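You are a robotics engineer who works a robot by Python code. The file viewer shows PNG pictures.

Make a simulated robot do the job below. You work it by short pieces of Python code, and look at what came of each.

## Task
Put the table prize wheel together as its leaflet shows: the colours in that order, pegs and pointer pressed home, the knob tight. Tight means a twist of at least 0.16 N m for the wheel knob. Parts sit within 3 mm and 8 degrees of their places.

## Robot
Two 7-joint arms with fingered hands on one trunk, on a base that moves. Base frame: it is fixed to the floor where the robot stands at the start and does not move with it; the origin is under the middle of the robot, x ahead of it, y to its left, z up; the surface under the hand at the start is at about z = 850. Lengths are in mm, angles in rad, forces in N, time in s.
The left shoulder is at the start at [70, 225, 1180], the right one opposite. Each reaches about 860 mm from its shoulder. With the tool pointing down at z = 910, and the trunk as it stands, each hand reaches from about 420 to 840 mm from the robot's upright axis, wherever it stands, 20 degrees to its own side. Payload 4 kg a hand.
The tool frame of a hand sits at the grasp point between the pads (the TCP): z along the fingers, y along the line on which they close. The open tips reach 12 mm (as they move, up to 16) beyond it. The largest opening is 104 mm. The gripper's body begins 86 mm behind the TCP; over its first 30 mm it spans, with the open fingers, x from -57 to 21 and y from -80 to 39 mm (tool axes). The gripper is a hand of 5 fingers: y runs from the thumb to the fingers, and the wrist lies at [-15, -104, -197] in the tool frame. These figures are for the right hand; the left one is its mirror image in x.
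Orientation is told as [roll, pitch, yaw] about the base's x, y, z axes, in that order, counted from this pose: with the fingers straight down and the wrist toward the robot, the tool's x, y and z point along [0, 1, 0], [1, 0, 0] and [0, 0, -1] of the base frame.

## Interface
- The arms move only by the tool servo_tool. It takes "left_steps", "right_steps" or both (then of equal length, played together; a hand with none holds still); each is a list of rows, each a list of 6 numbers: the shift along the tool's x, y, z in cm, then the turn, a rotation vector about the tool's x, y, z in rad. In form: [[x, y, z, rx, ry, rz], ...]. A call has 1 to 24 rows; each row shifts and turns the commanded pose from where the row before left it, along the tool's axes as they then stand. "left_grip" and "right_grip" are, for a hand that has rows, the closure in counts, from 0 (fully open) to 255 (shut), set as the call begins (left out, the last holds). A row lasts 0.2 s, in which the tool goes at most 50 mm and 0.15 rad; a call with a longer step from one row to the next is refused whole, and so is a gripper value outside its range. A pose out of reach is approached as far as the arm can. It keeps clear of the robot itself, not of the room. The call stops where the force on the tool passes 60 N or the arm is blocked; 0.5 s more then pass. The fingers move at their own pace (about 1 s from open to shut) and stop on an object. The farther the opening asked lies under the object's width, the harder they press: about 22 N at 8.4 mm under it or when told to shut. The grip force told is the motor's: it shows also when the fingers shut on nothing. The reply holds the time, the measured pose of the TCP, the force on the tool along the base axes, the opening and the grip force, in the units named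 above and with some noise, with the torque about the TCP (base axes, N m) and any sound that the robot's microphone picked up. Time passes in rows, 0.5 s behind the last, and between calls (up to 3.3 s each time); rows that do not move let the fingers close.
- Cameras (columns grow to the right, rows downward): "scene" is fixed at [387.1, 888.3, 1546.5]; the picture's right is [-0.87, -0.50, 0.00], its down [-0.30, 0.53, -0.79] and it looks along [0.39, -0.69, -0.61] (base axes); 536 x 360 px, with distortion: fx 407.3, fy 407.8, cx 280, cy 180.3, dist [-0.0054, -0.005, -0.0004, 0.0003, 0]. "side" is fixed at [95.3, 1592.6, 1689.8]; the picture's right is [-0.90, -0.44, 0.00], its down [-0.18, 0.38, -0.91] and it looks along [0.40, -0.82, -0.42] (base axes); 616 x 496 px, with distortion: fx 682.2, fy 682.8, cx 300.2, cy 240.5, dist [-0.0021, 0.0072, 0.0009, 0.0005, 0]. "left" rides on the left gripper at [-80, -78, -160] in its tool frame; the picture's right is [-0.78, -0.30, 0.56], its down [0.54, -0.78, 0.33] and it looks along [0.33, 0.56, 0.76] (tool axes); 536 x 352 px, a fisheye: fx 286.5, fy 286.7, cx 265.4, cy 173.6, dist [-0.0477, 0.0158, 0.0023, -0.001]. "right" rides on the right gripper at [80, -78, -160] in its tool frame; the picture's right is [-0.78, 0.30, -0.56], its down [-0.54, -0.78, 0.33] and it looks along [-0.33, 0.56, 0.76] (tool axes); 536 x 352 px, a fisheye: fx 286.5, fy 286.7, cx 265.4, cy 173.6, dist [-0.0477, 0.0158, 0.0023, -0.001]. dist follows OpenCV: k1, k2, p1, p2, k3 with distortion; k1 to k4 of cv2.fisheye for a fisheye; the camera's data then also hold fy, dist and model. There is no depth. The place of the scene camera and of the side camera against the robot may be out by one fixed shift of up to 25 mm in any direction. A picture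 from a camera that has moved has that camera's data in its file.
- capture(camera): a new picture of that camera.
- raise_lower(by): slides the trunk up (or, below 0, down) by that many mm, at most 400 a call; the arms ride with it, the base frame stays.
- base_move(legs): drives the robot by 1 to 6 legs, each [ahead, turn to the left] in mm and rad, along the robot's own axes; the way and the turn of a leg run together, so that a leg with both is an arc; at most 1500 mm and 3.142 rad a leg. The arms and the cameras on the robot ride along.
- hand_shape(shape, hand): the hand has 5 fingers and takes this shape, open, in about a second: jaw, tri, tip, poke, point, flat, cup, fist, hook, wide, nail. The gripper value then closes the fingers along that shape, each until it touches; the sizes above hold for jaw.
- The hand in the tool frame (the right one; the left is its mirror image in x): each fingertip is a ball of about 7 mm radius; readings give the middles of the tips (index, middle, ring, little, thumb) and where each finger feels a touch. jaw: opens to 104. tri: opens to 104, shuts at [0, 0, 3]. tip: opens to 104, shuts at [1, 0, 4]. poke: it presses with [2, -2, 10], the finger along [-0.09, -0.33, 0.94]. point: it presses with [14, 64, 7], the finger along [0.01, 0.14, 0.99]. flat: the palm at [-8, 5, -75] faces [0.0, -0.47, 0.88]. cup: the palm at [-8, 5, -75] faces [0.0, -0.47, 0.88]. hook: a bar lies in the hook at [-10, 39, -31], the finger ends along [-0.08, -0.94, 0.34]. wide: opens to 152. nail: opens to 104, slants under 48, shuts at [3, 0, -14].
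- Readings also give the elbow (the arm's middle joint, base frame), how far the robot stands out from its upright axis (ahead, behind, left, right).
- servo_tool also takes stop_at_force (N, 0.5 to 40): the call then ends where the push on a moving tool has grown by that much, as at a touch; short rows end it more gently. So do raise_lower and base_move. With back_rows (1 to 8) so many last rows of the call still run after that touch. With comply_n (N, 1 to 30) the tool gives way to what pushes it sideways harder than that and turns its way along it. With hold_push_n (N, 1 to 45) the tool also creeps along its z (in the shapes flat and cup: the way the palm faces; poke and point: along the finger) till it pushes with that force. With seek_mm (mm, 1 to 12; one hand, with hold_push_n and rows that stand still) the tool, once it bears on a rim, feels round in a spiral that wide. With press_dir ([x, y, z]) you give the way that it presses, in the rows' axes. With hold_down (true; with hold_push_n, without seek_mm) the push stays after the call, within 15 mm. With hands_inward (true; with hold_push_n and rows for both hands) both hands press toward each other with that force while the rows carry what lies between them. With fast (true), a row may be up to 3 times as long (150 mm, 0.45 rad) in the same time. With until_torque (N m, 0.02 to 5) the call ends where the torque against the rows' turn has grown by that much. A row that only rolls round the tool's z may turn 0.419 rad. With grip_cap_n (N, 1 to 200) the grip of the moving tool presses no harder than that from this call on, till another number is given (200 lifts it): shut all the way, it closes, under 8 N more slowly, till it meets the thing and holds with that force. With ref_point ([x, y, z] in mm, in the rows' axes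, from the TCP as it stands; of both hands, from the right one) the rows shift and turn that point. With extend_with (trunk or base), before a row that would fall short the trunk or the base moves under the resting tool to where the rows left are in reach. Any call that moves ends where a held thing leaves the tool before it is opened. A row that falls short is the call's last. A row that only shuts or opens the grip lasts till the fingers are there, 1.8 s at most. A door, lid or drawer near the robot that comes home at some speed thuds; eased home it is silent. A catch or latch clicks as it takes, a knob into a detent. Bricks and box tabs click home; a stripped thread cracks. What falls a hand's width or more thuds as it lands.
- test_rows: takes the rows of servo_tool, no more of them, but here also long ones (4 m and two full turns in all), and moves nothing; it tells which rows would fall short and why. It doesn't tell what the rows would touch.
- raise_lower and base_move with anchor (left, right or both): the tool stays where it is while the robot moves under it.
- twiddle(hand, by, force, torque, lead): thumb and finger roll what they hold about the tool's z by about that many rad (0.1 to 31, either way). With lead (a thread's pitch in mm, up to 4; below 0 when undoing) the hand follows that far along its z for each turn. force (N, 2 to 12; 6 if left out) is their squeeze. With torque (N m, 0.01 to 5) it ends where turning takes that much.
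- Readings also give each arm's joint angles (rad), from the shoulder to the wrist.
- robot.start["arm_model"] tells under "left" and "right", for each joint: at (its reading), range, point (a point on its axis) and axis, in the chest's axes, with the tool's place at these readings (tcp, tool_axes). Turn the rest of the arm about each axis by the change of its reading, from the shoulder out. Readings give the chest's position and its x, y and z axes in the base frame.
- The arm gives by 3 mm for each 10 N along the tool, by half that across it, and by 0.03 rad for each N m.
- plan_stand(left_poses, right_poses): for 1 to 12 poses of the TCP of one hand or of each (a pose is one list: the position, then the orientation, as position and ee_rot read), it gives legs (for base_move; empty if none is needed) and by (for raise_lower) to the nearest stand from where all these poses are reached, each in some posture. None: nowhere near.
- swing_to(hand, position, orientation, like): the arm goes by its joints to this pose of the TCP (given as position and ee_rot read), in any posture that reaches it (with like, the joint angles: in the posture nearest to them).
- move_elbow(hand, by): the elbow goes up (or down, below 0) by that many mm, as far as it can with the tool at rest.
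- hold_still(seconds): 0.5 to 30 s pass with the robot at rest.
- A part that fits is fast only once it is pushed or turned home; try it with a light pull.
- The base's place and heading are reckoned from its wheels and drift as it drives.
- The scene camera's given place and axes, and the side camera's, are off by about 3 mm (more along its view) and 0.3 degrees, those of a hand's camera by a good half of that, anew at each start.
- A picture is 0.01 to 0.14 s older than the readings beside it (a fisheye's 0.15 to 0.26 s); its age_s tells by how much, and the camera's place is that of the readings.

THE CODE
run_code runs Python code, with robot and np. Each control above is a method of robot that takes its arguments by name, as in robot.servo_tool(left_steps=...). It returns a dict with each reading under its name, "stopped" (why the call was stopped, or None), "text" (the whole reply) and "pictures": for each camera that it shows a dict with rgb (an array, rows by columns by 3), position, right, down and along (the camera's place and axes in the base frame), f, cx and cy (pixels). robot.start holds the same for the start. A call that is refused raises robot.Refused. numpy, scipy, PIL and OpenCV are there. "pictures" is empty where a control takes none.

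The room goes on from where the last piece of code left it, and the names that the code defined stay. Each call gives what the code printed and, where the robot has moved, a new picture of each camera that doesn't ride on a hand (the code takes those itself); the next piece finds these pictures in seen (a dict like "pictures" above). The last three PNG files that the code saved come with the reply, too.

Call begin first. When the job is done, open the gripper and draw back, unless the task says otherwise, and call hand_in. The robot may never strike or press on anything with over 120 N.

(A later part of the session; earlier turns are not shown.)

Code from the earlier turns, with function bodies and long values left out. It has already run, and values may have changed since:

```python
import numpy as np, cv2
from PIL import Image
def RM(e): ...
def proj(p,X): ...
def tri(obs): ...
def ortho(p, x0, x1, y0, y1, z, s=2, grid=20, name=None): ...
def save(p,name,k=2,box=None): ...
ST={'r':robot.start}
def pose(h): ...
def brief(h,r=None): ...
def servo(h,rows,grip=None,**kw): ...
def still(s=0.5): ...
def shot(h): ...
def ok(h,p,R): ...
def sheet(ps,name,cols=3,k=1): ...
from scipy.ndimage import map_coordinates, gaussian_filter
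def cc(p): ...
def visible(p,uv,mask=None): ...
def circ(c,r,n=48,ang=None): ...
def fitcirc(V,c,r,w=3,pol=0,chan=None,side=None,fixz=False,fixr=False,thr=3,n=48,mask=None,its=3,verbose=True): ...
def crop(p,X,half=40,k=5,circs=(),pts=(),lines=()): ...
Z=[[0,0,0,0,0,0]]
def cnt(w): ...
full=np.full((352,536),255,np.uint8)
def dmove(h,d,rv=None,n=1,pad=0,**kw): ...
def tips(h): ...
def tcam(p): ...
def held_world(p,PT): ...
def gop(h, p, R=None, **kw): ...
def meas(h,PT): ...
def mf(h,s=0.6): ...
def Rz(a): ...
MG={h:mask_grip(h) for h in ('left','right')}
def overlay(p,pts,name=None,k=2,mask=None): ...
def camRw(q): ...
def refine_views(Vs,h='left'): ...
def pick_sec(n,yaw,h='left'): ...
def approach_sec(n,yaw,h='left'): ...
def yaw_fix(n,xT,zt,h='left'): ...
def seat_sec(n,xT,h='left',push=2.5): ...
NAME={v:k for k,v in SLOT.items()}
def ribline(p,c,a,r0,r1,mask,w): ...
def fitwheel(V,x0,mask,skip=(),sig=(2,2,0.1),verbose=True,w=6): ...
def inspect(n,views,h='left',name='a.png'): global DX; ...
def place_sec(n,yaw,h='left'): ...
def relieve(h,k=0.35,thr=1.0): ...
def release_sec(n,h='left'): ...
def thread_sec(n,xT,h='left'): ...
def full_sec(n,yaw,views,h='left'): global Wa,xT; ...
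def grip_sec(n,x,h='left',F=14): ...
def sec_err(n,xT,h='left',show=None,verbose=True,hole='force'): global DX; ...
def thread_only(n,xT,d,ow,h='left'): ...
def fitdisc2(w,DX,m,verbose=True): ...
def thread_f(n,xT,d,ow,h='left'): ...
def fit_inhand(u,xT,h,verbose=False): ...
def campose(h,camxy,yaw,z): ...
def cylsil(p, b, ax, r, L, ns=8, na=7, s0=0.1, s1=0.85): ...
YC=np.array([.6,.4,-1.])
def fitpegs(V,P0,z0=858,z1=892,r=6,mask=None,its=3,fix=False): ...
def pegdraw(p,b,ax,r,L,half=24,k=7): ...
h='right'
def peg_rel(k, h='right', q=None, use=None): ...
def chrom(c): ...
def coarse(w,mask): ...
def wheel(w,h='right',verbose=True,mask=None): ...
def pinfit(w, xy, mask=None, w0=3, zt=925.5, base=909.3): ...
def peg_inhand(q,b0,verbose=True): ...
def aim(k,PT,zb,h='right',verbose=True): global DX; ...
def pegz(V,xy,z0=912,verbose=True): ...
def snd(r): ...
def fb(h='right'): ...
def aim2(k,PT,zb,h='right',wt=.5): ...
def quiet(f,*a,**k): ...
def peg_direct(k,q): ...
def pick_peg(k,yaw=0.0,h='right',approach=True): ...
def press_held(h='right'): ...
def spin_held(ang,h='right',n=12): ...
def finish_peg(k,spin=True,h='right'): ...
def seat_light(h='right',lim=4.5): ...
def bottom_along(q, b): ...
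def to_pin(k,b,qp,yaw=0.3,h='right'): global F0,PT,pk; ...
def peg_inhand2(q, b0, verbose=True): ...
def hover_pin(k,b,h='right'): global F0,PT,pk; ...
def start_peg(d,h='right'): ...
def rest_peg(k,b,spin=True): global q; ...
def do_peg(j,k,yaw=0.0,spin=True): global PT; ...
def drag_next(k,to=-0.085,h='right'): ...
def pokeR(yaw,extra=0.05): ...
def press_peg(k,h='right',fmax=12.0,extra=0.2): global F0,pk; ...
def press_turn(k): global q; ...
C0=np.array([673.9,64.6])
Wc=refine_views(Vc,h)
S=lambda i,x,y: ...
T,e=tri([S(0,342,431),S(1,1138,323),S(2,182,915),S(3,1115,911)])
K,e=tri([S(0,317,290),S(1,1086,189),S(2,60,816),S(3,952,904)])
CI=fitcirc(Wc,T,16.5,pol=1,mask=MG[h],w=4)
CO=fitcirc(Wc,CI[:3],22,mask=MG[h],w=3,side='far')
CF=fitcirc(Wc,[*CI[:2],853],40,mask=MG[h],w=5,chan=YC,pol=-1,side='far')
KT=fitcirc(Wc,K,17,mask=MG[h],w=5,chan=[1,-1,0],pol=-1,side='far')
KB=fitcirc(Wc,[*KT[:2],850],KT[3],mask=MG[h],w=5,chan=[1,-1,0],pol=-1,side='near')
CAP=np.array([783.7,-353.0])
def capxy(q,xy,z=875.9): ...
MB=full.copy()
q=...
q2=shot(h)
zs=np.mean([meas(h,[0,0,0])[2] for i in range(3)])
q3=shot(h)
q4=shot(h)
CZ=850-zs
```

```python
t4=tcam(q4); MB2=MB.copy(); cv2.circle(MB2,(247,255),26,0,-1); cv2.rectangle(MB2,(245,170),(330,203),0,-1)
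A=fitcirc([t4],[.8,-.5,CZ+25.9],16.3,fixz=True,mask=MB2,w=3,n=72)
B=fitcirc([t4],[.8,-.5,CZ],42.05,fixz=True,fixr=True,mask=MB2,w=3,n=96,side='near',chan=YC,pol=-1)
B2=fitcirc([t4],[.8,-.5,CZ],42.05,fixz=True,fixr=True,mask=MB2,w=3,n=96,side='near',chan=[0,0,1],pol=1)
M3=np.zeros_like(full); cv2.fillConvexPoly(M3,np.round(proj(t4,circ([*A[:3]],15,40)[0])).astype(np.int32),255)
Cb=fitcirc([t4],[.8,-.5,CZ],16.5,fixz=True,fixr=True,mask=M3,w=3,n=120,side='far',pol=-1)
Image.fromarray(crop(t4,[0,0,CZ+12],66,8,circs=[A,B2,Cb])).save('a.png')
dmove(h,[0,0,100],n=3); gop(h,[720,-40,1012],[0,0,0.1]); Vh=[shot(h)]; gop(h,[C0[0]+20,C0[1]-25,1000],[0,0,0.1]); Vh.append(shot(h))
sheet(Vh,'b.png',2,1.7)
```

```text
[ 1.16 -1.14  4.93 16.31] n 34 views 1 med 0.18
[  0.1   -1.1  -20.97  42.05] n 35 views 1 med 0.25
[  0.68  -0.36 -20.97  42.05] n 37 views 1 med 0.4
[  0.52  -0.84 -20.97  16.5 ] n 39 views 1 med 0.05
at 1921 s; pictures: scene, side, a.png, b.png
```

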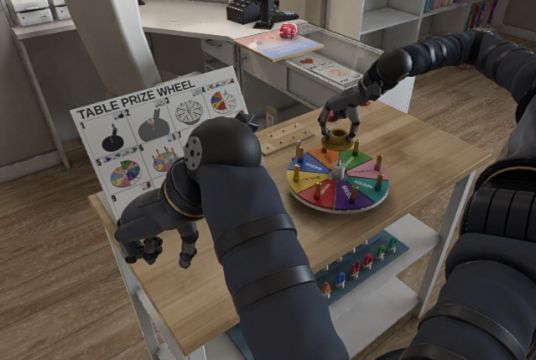

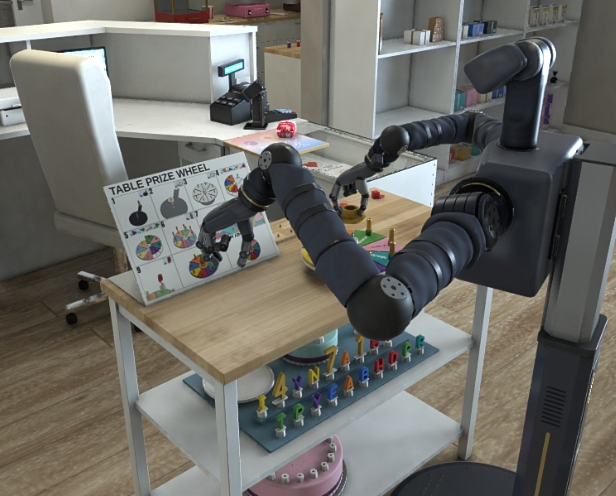

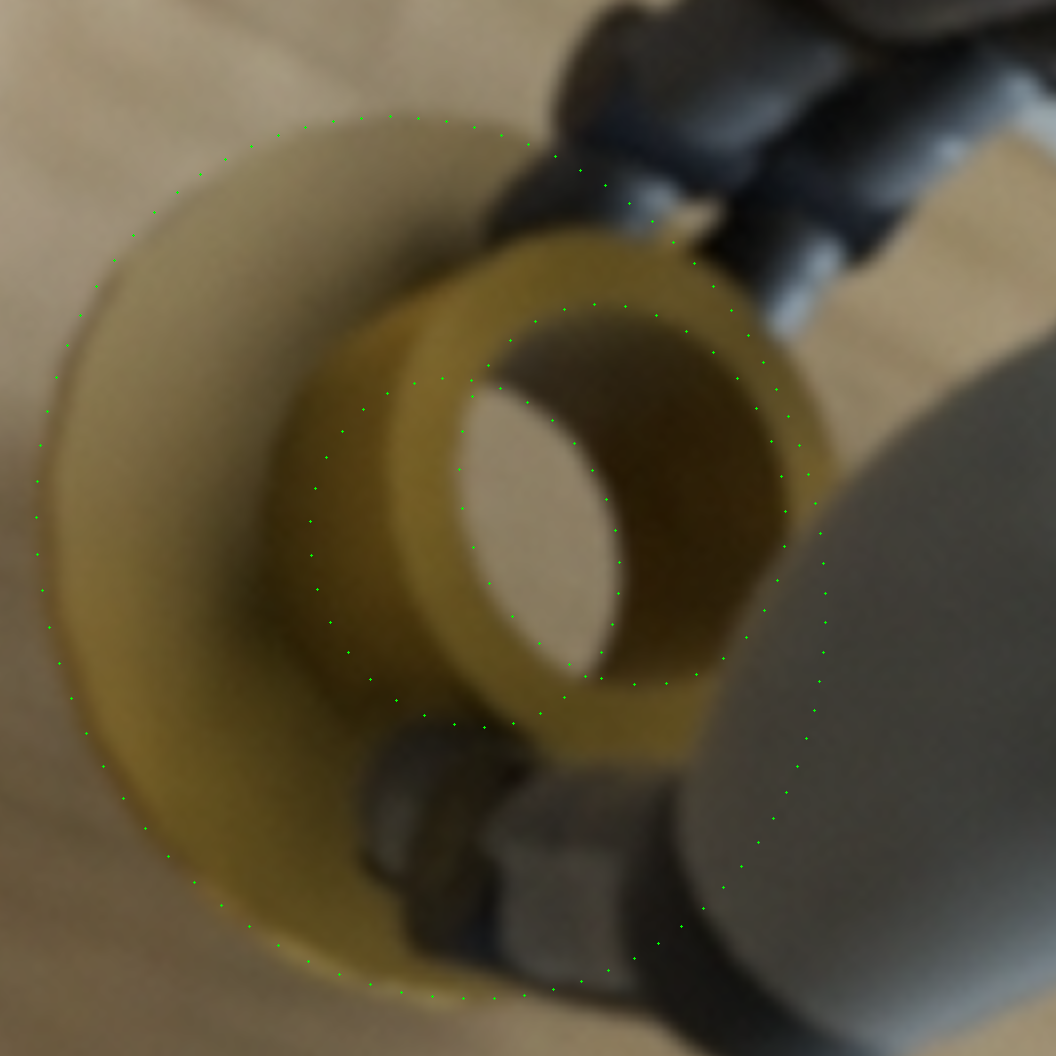

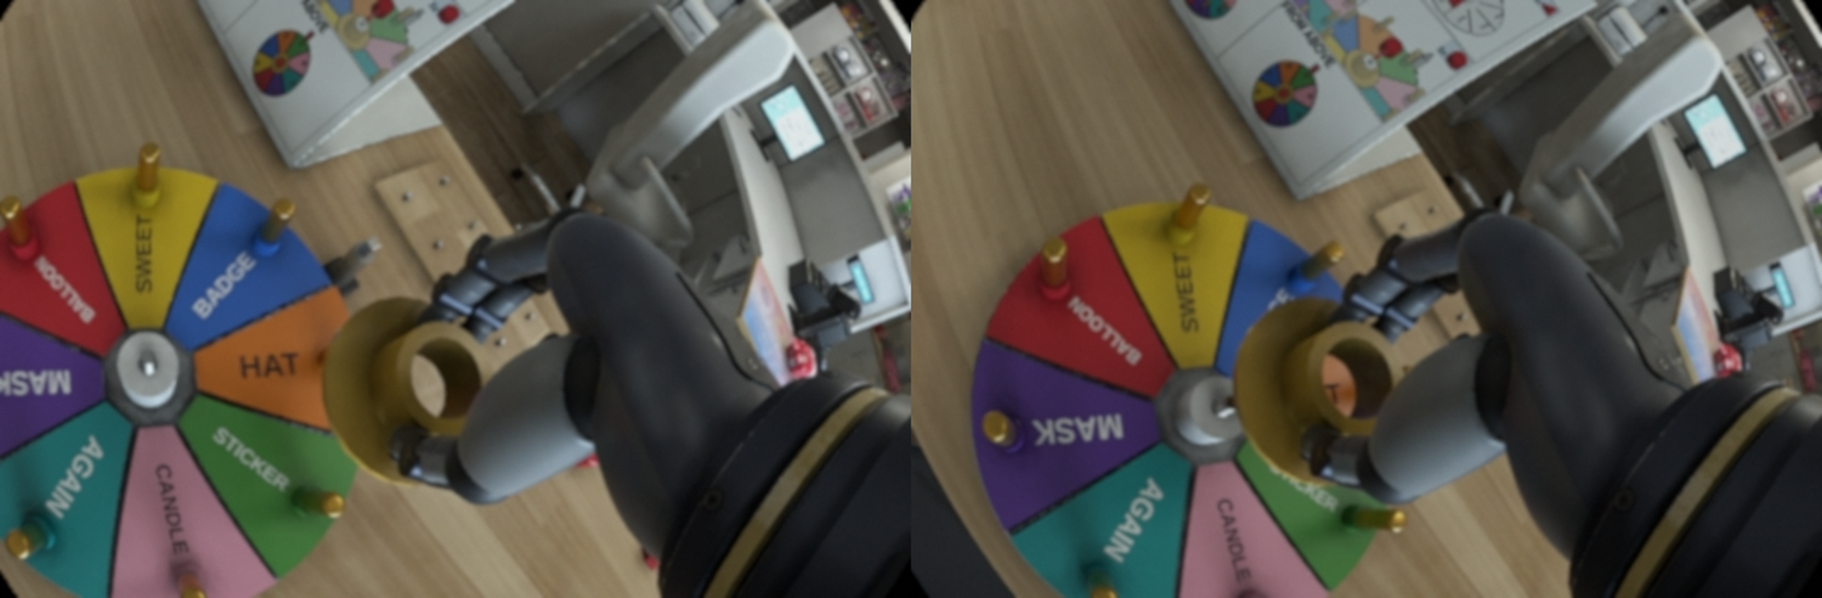

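```python
CT_=np.array([.55,-.8,CZ]); MCAP=MG[h].copy(); cv2.fillConvexPoly(MCAP,np.round(proj(t4,circ([.5,-.8,CZ],46,60)[0])).astype(np.int32),0)
w=cc(Vh[0]); dx=wheel(w,mask=MCAP); H=fitcirc([w],[*dx[:2],928.5],16,fixz=True,mask=MCAP,pol=-1,side='far'); print('hub-wheel',H[:2]-dx[:2])
ims=[crop(w,[*dx[:2],925],40,8,circs=[H])]
def aimcap(zb):
    q=shot(h); dx=wheel(cc(q),mask=MCAP,verbose=False); t=held_world(q,CT_); d=np.r_[dx[:2]-t[:2],zb-t[2]]; print('  aim',d.round(1),t.round(1),dx.round(3)); return d,q,dx
d,q,dx=aimcap(965); dmove(h,d,n=2,pad=1); still()
for zb in (946,933,931.5):
    d,q,dx=aimcap(zb); r=dmove(h,d,n=3,pad=1,stop_at_force=3); assert not r['stopped']; still()
d,q,dx=aimcap(931.5); w=cc(q)
Hh=fitcirc([w],[*dx[:2],928.5],16,fixz=True,fixr=True,mask=M3,pol=-1,side='far',n=120)
ims.append(crop(w,[*dx[:2],940],40,8,circs=[[*dx[:2],928.5,16],[*held_world(q,CT_),16.5]])); sheet(ims,'a.png',2)
```

```text
wheel [674.5323  64.7236  -1.6223] rim 0 pins [] ribs [] sec [(0, 38, 0.66), (1, 27, 0.38), (2, 48, 0.14), (3, 51, 0.43), (4, 30, 0.1), (5, 13, 0.18), (6, 27, 0.65), (7, 30, 0.2)]
[674.02  64.67 928.5   16.24] n 29 views 1 med 0.07
hub-wheel [-0.5144922 -0.0494683]
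  aim [-18.6  25.8 -12.4] [693.3  38.1 977.4] [674.672  63.972  -1.624]
  aim [ -0.1   1.5 -20.4] [674.6  61.4 966.4] [674.543  62.911  -1.624]
  aim [  0.2  -1.  -12.7] [674.   65.1 945.7] [674.192  64.015  -1.624]
  aim [ 0.6 -0.4 -2.4] [674.7  64.6 933.9] [675.261  64.171  -1.623]
  aim [-0.7 -0.1  1.2] [675.2  64.1 930.3] [674.43   63.952  -1.624]
[676.62  62.94 928.5   16.  ] n 41 views 1 med 0.17
at 1928 s; pictures: scene, side, a.png
```

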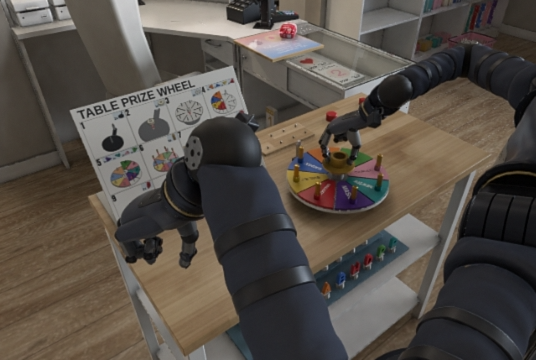

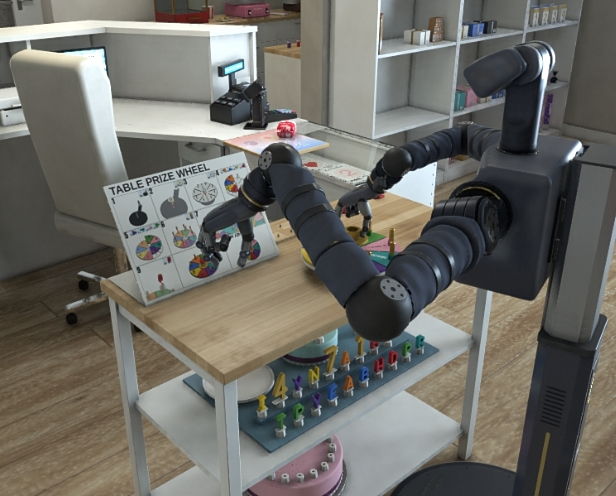

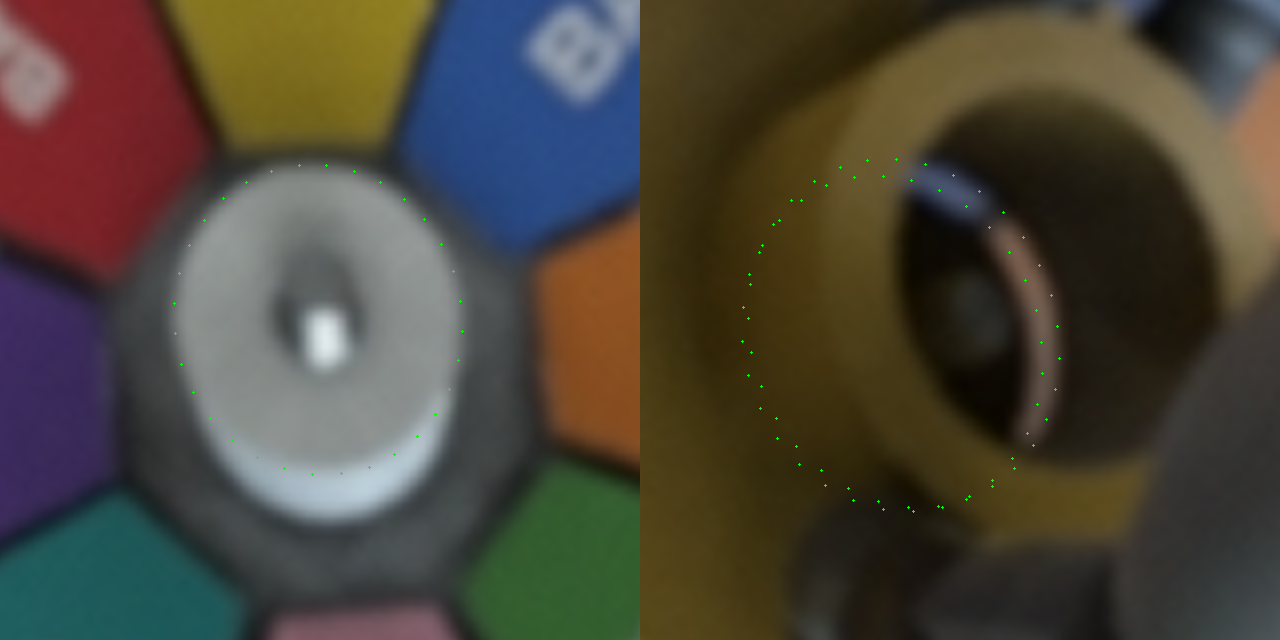

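```python
Hh=fitcirc([w],[dx[0]-1,dx[1]+1,928.5],15.6,fixz=True,fixr=True,mask=M3,pol=1,side='far',n=120,w=2.5); print(Hh[:2]-dx[:2])
dmove(h,[-1.4,0.3,0],pad=1); F0=mf(h); d,q,dx=aimcap(930); Q=[q]
r=dmove(h,[0,0,-8],n=8,stop_at_force=2); print(r['stopped']); F=mf(h)-F0; print(F); brief(h); d,q,dx=aimcap(930); Q.append(q)
sheet([crop(tcam(q),[0,0,CZ+12],66,6,circs=[A,B2,Cb]) for q in Q],'a.png',2)
```

```text
[673.72  64.75 928.5   15.6 ] n 35 views 1 med 0.11
[-0.71375154  0.79966067]
  aim [ 0.5 -0.7 -0.1] [674.   65.1 930.1] [674.562  64.324  -1.623]
None
[-0.06  0.27 -0.09]
right t 1931.6 p [673.0, 65.3, 943.7] e [0.007, 0.003, 0.098] F [-0.3, 0.5, -0.9] T [-0.03, 0.04, -0.04] w 38.1 g 11.7 stop None
  aim [ 0.3 -0.5  7.5] [673.7  64.5 922.5] [674.02   63.965  -1.624]
at 1932 s; pictures: scene, side, a.png
```

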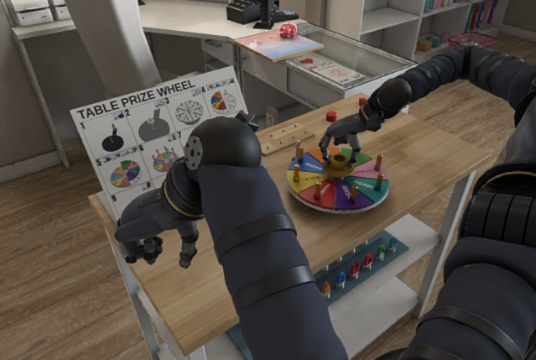

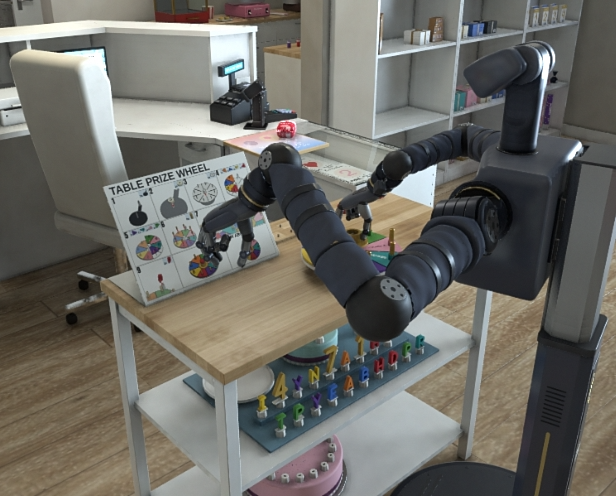

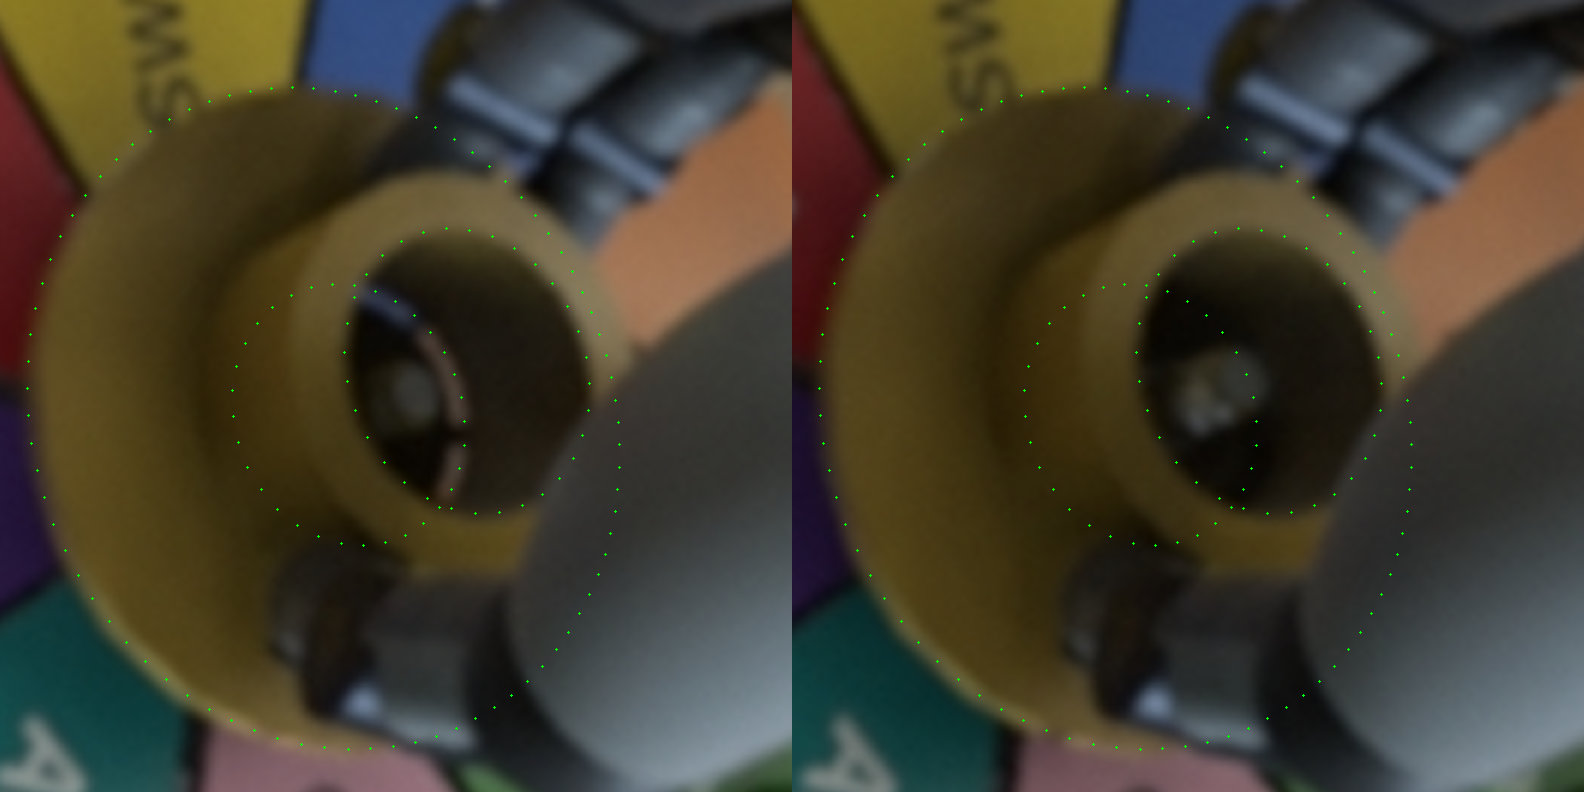

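```python
for i in range(10):
    zb=meas(h,CT_)[2]; st=min(7,max(zb-895.3+1.0,1.5))
    r=dmove(h,[F[0]*.3,F[1]*.3,-st],n=5,stop_at_force=3); F=mf(h)-F0; zb=meas(h,CT_)[2]; print(bool(r['stopped']),zb.round(1),F.round(1),snd(r)[1:])
    if F[2]>2.5 and zb<897 or zb<893 or F[2]>5: break
q=shot(h); Image.fromarray(crop(tcam(q),[0,0,CZ+12],75,6,circs=[A,B2])).save('a.png')
```

```text
False 915.1 [-0.4  0.4 -0.1] []
False 907.7 [-0.2  0.5  0.1] []
False 902.8 [0.7 0.6 0.3] []
True 899.1 [0.3 0.4 1.3] []
True 899.0 [-0.2  0.1  1.8] []
True 899.0 [-0.3 -0.   1.7] []
True 899.0 [-0.8 -0.   2.4] []
True 899.1 [-0.4 -0.1  2.3] []
True 899.1 [-0.1 -0.1  2.4] []
True 898.5 [-0.7  0.2  1.5] []
at 1951 s; pictures: scene, side, a.png
```

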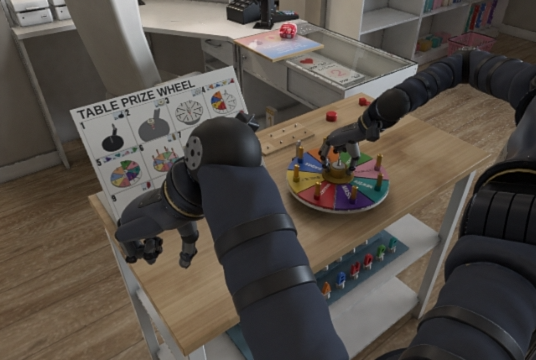

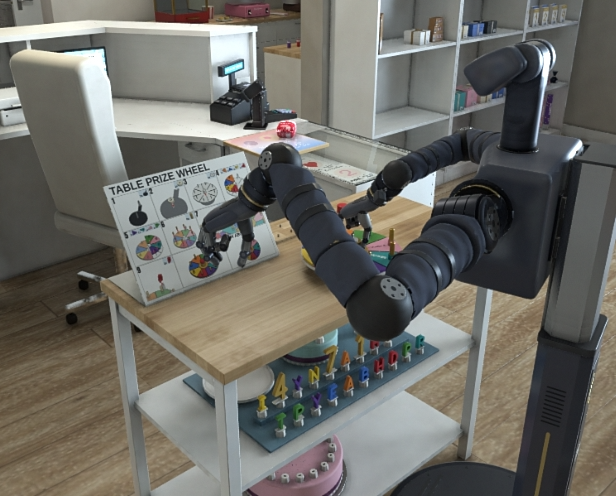

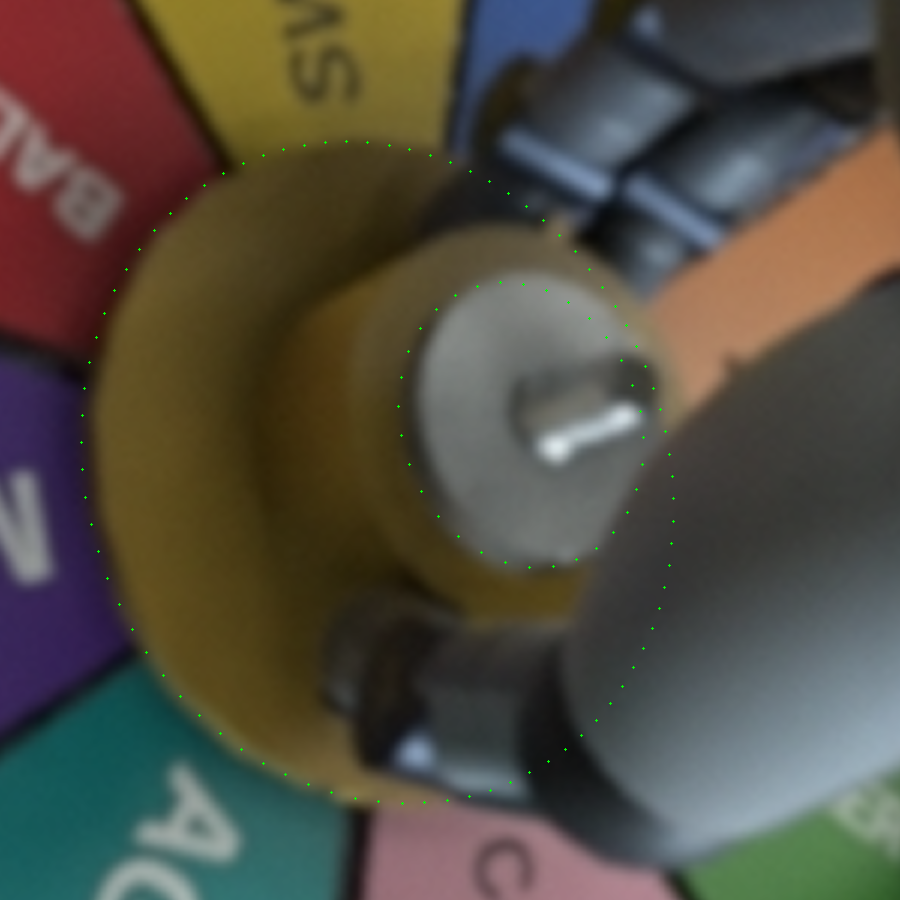

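```python
for rows in (Z*6,[[0,0,0,0,0,.03]]*4+[[0,0,0,0,0,-.03]]*4+Z*2):
    r=servo(h,rows,hold_push_n=6); print(snd(r)); F=mf(h)-F0; print(np.mean([meas(h,CT_) for i in range(3)],0).round(1),F.round(1),ST['r']['right_wrist_torque']); tips(h)
qa=shot(h); dmove(h,[0,0,1.5],pad=1); servo(h,Z*4,cnt(64),grip_cap_n=6); dmove(h,[0,0,75],n=4,pad=1); still()
Va=[shot(h)]
for p,yaw in [([740,-20,975],0.6),([680,-90,972],1.4),([690,-130,935],1.55),([640,-30,975],0.0)]:
    if p[2]<960: servo(h,Z*4,cnt(20)); gop(h,[p[0],p[1],972],[0,0,yaw])
    elif pose(h)[0][2]<960: dmove(h,[0,0,40],n=2)
    gop(h,p,[0,0,yaw]); Va.append(shot(h))
Wa=refine_views(Va,h)
sheet([crop(w,[*C0,905],50,6,circs=[[*C0,895.3,42],[*C0,921.2,23],[*C0,928.5,16]]) for w in Wa]+[crop(cc(qa),[*C0,905],50,6)],'a.png',3)
```

```text
[]
[673.6  64.  898.1] [-1.6  0.5  4.9] [0.05, 0.02, 0.02]
tips [[8.9, 24.6, 3.6], [-8.8, 26.1, 4.7]] [0.4, -28.3, 3.0] touch [[7.3, 20.9, 3.7], [-8.2, 21.2, 4.4], None, None, [-1.0, -22.2, 2.7]]
[]
[674.5  65.  897.2] [-0.5 -0.3  6. ] [-0.01, 0.02, -0.04]
tips [[8.9, 24.6, 3.6], [-8.8, 26.1, 4.7]] [1.2, -27.7, 2.8] touch [[7.8, 21.4, 3.8], [-8.0, 21.2, 3.2], None, None, [-0.5, -22.1, 2.6]]
at 1973 s; pictures: scene, side, a.png
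```

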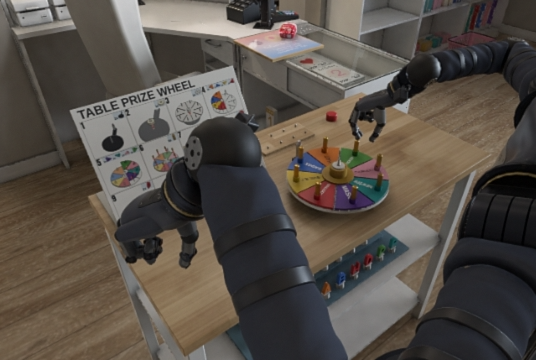

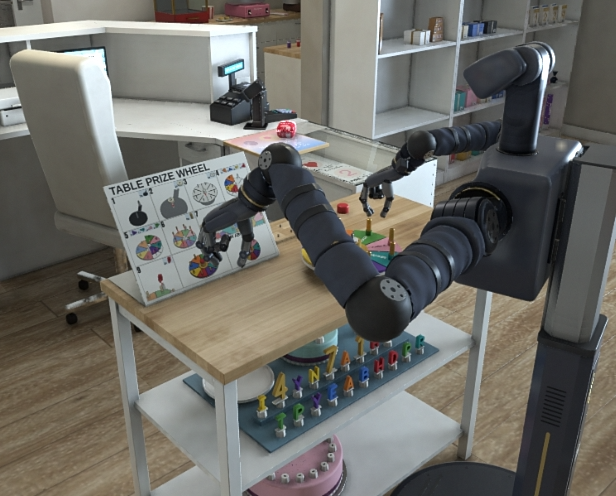

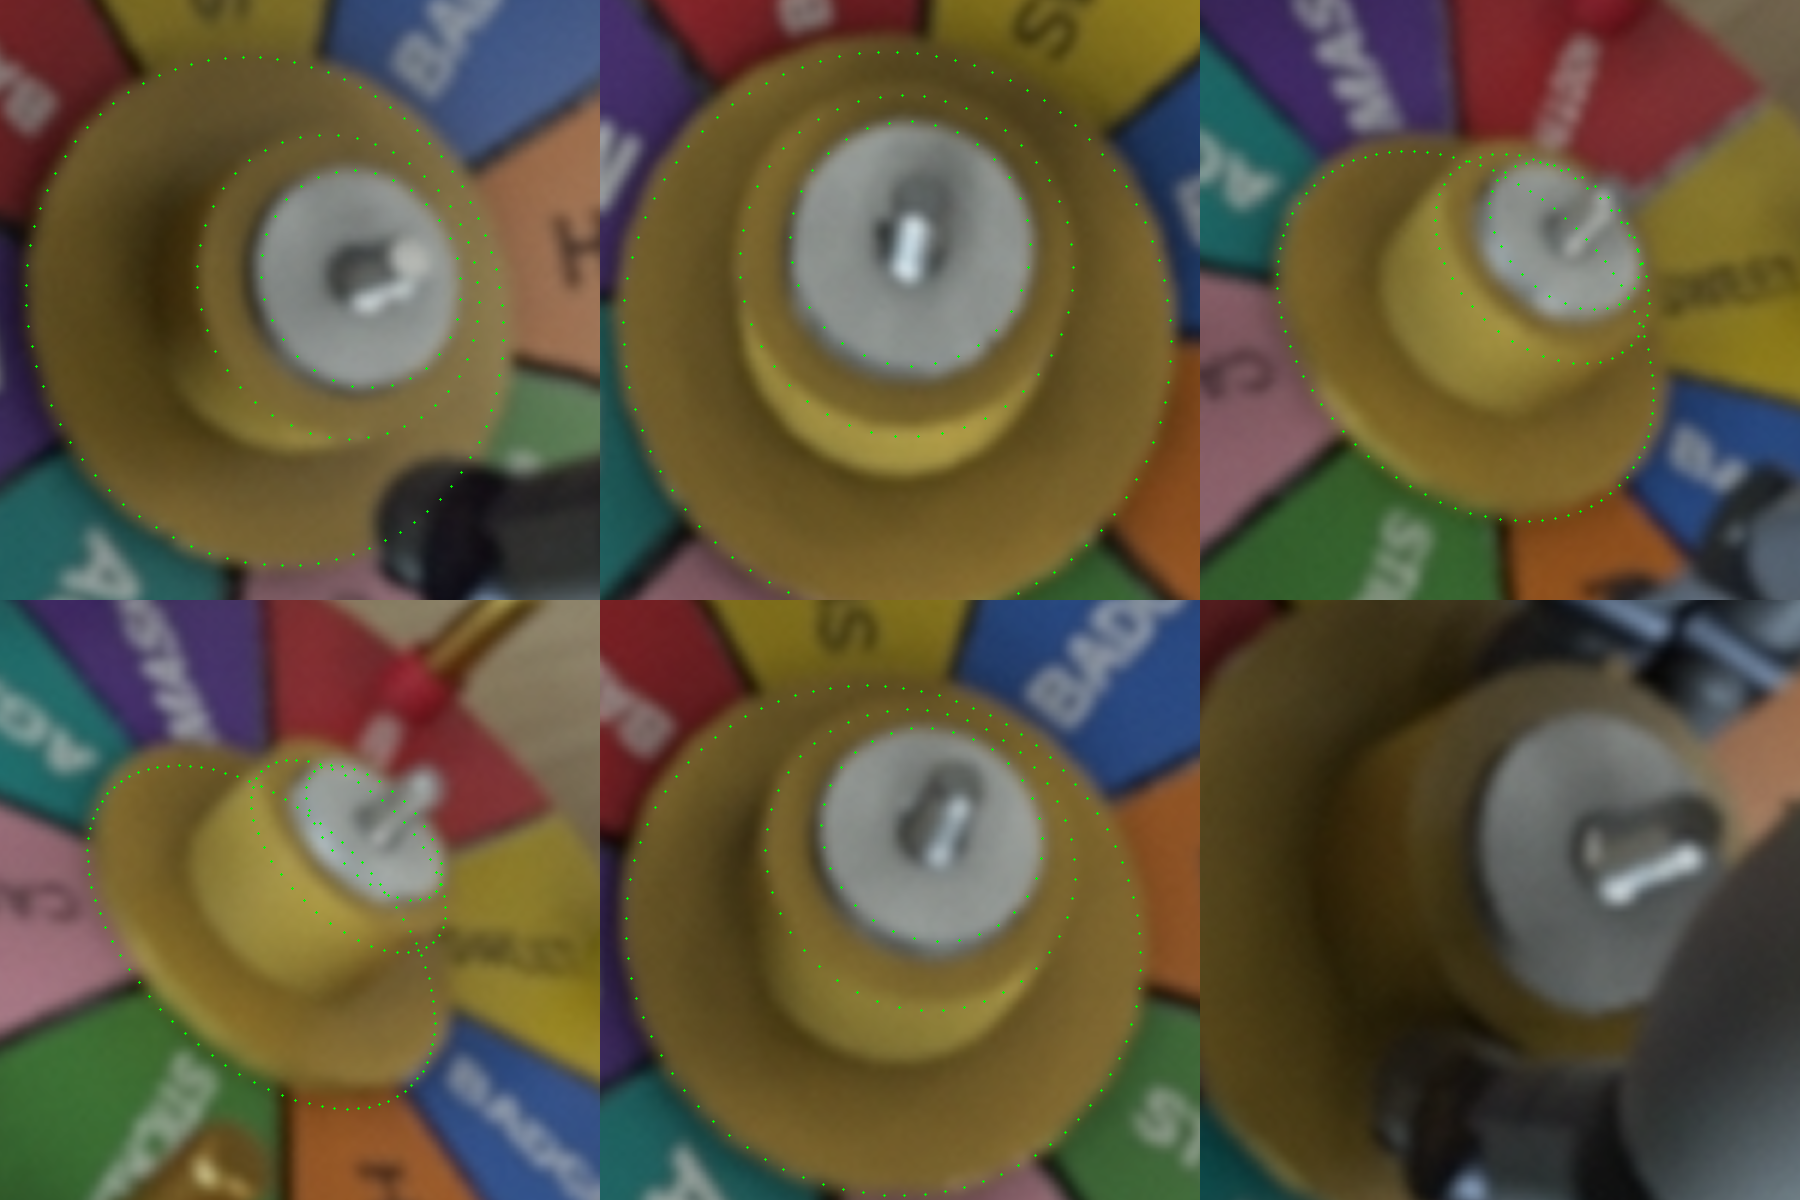

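```python
m_=MG[h]
Hh=fitcirc(Wa,[*C0,928.5],16,mask=m_,chan=[0,0,1],pol=-1,side='far',w=4)
Fb=fitcirc(Wa,[*Hh[:2],897],42,mask=m_,side='near',w=3,n=96,fixr=True)
Ft=fitcirc(Wa,[*Hh[:2],900],42,mask=m_,side='far',w=3,n=96,fixr=True)
Ct=fitcirc(Wa[1:],[*Hh[:2],925],23,mask=m_,side='near',w=3,n=72,fixr=True,pol=1)
# sector face height from the printed words: best photo-consistency near r=60..90
dx=fitwheel(Wa,wheel(Wa[1],verbose=False),m_,verbose=False); DX=dx.copy()
from scipy.ndimage import gaussian_filter
def facez(k,r0,r1,V):
    a=dx[2]+k*np.pi/4; U,Vv=np.meshgrid(np.arange(r0,r1,.5),np.arange(-9,9,.5)); XY=dx[:2]+U[...,None]*[np.cos(a),np.sin(a)]+Vv[...,None]*[-np.sin(a),np.cos(a)]
    zs=np.arange(891,903,.25); sc=[]
    for z in zs:
        I=[]
        for w in V:
            uv=proj(w,np.dstack([XY,np.full(U.shape,z)]))
            if not visible(w,uv.reshape(-1,2),m_).all(): continue
            g=map_coordinates(w['rgb'].astype(float).mean(2),[uv[...,1],uv[...,0]],order=1); g=gaussian_filter(g,1.5)-gaussian_filter(g,8); I.append(g/np.linalg.norm(g))
        sc.append((np.linalg.norm(np.sum(I,0))**2-len(I))/max(len(I)*(len(I)-1),1) if len(I)>1 else 0)
    return zs[np.argmax(sc)],round(max(sc),2),len(I)
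for k in range(8): print(NAME[k],facez(k,52,80,Wa))
Image.fromarray(crop(Wa[3],[*C0,900],45,12)).save('a.png')
```

```text
[674.11  64.76 928.65  15.83] n 118 views 5 med 0.2
[672.97  64.72 897.14  42.  ] n 182 views 5 med 0.26
[673.29  65.1  900.85  42.  ] n 230 views 5 med 0.24
[673.34  65.02 925.71  23.  ] n 78 views 4 med 0.19
green (np.float64(897.0), np.float64(0.84), 4)
orange (np.float64(894.75), np.float64(0.98), 2)
blue (np.float64(895.0), np.float64(0.98), 2)
yellow (np.float64(896.25), np.float64(0.89), 5)
red (np.float64(897.0), np.float64(0.77), 5)
purple (np.float64(896.25), np.float64(0.87), 5)
teal (np.float64(896.5), np.float64(0.91), 5)
pink (np.float64(896.5), np.float64(0.89), 5)
at 1973 s; pictures: a.png
```

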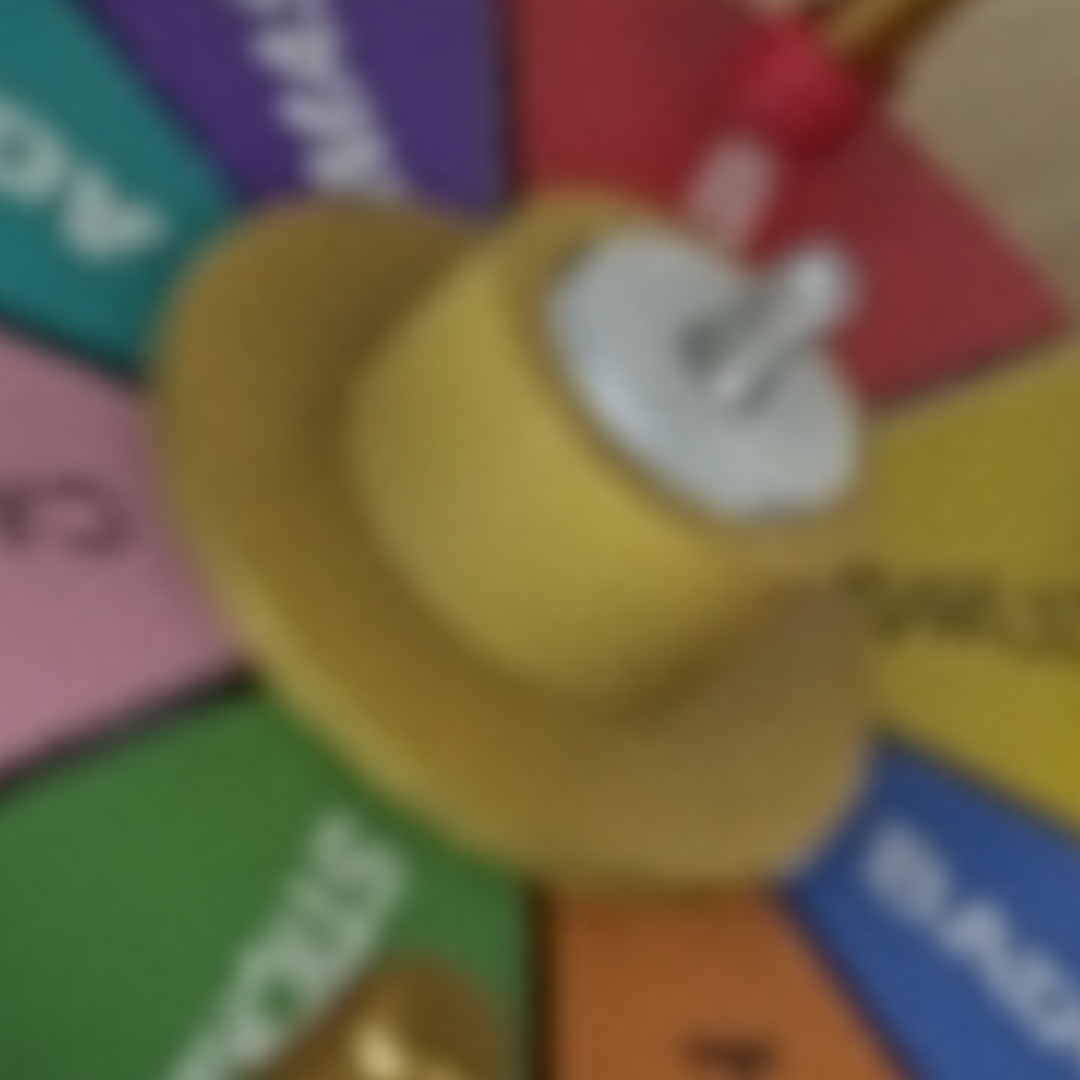

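```python
C0=np.array([673.9,64.8])
gop(h,[740,-200,985],[0,0,0.0],grip=cnt(60))
KN=np.array([839.5,-284.3]); Vk=[]
for yaw,z,off in [(-0.5,905,(0,-15)),(0.25,900,(-10,-25)),(-1.3,905,(-10,-10)),(-0.5,895,(-55,-50))]:
    p=KN+Rz(yaw)[:2,:2]@off
    o,t=ok(h,[*p,z],RM([0,0,yaw])); print(o)
    if o: gop(h,[*p,z],[0,0,yaw]); Vk.append(shot(h))
Wk=refine_views(Vk,h)
sheet([crop(w,[*KN,860],34,9) for w in Wk],'a.png',2); sheet([ortho(w,KN[0]-30,KN[0]+30,KN[1]-30,KN[1]+30,869,8,10) for w in Wk+Wc],'b.png',4)
```

```text
True
True
True
True
at 1984 s; pictures: scene, side, a.png, b.png
```

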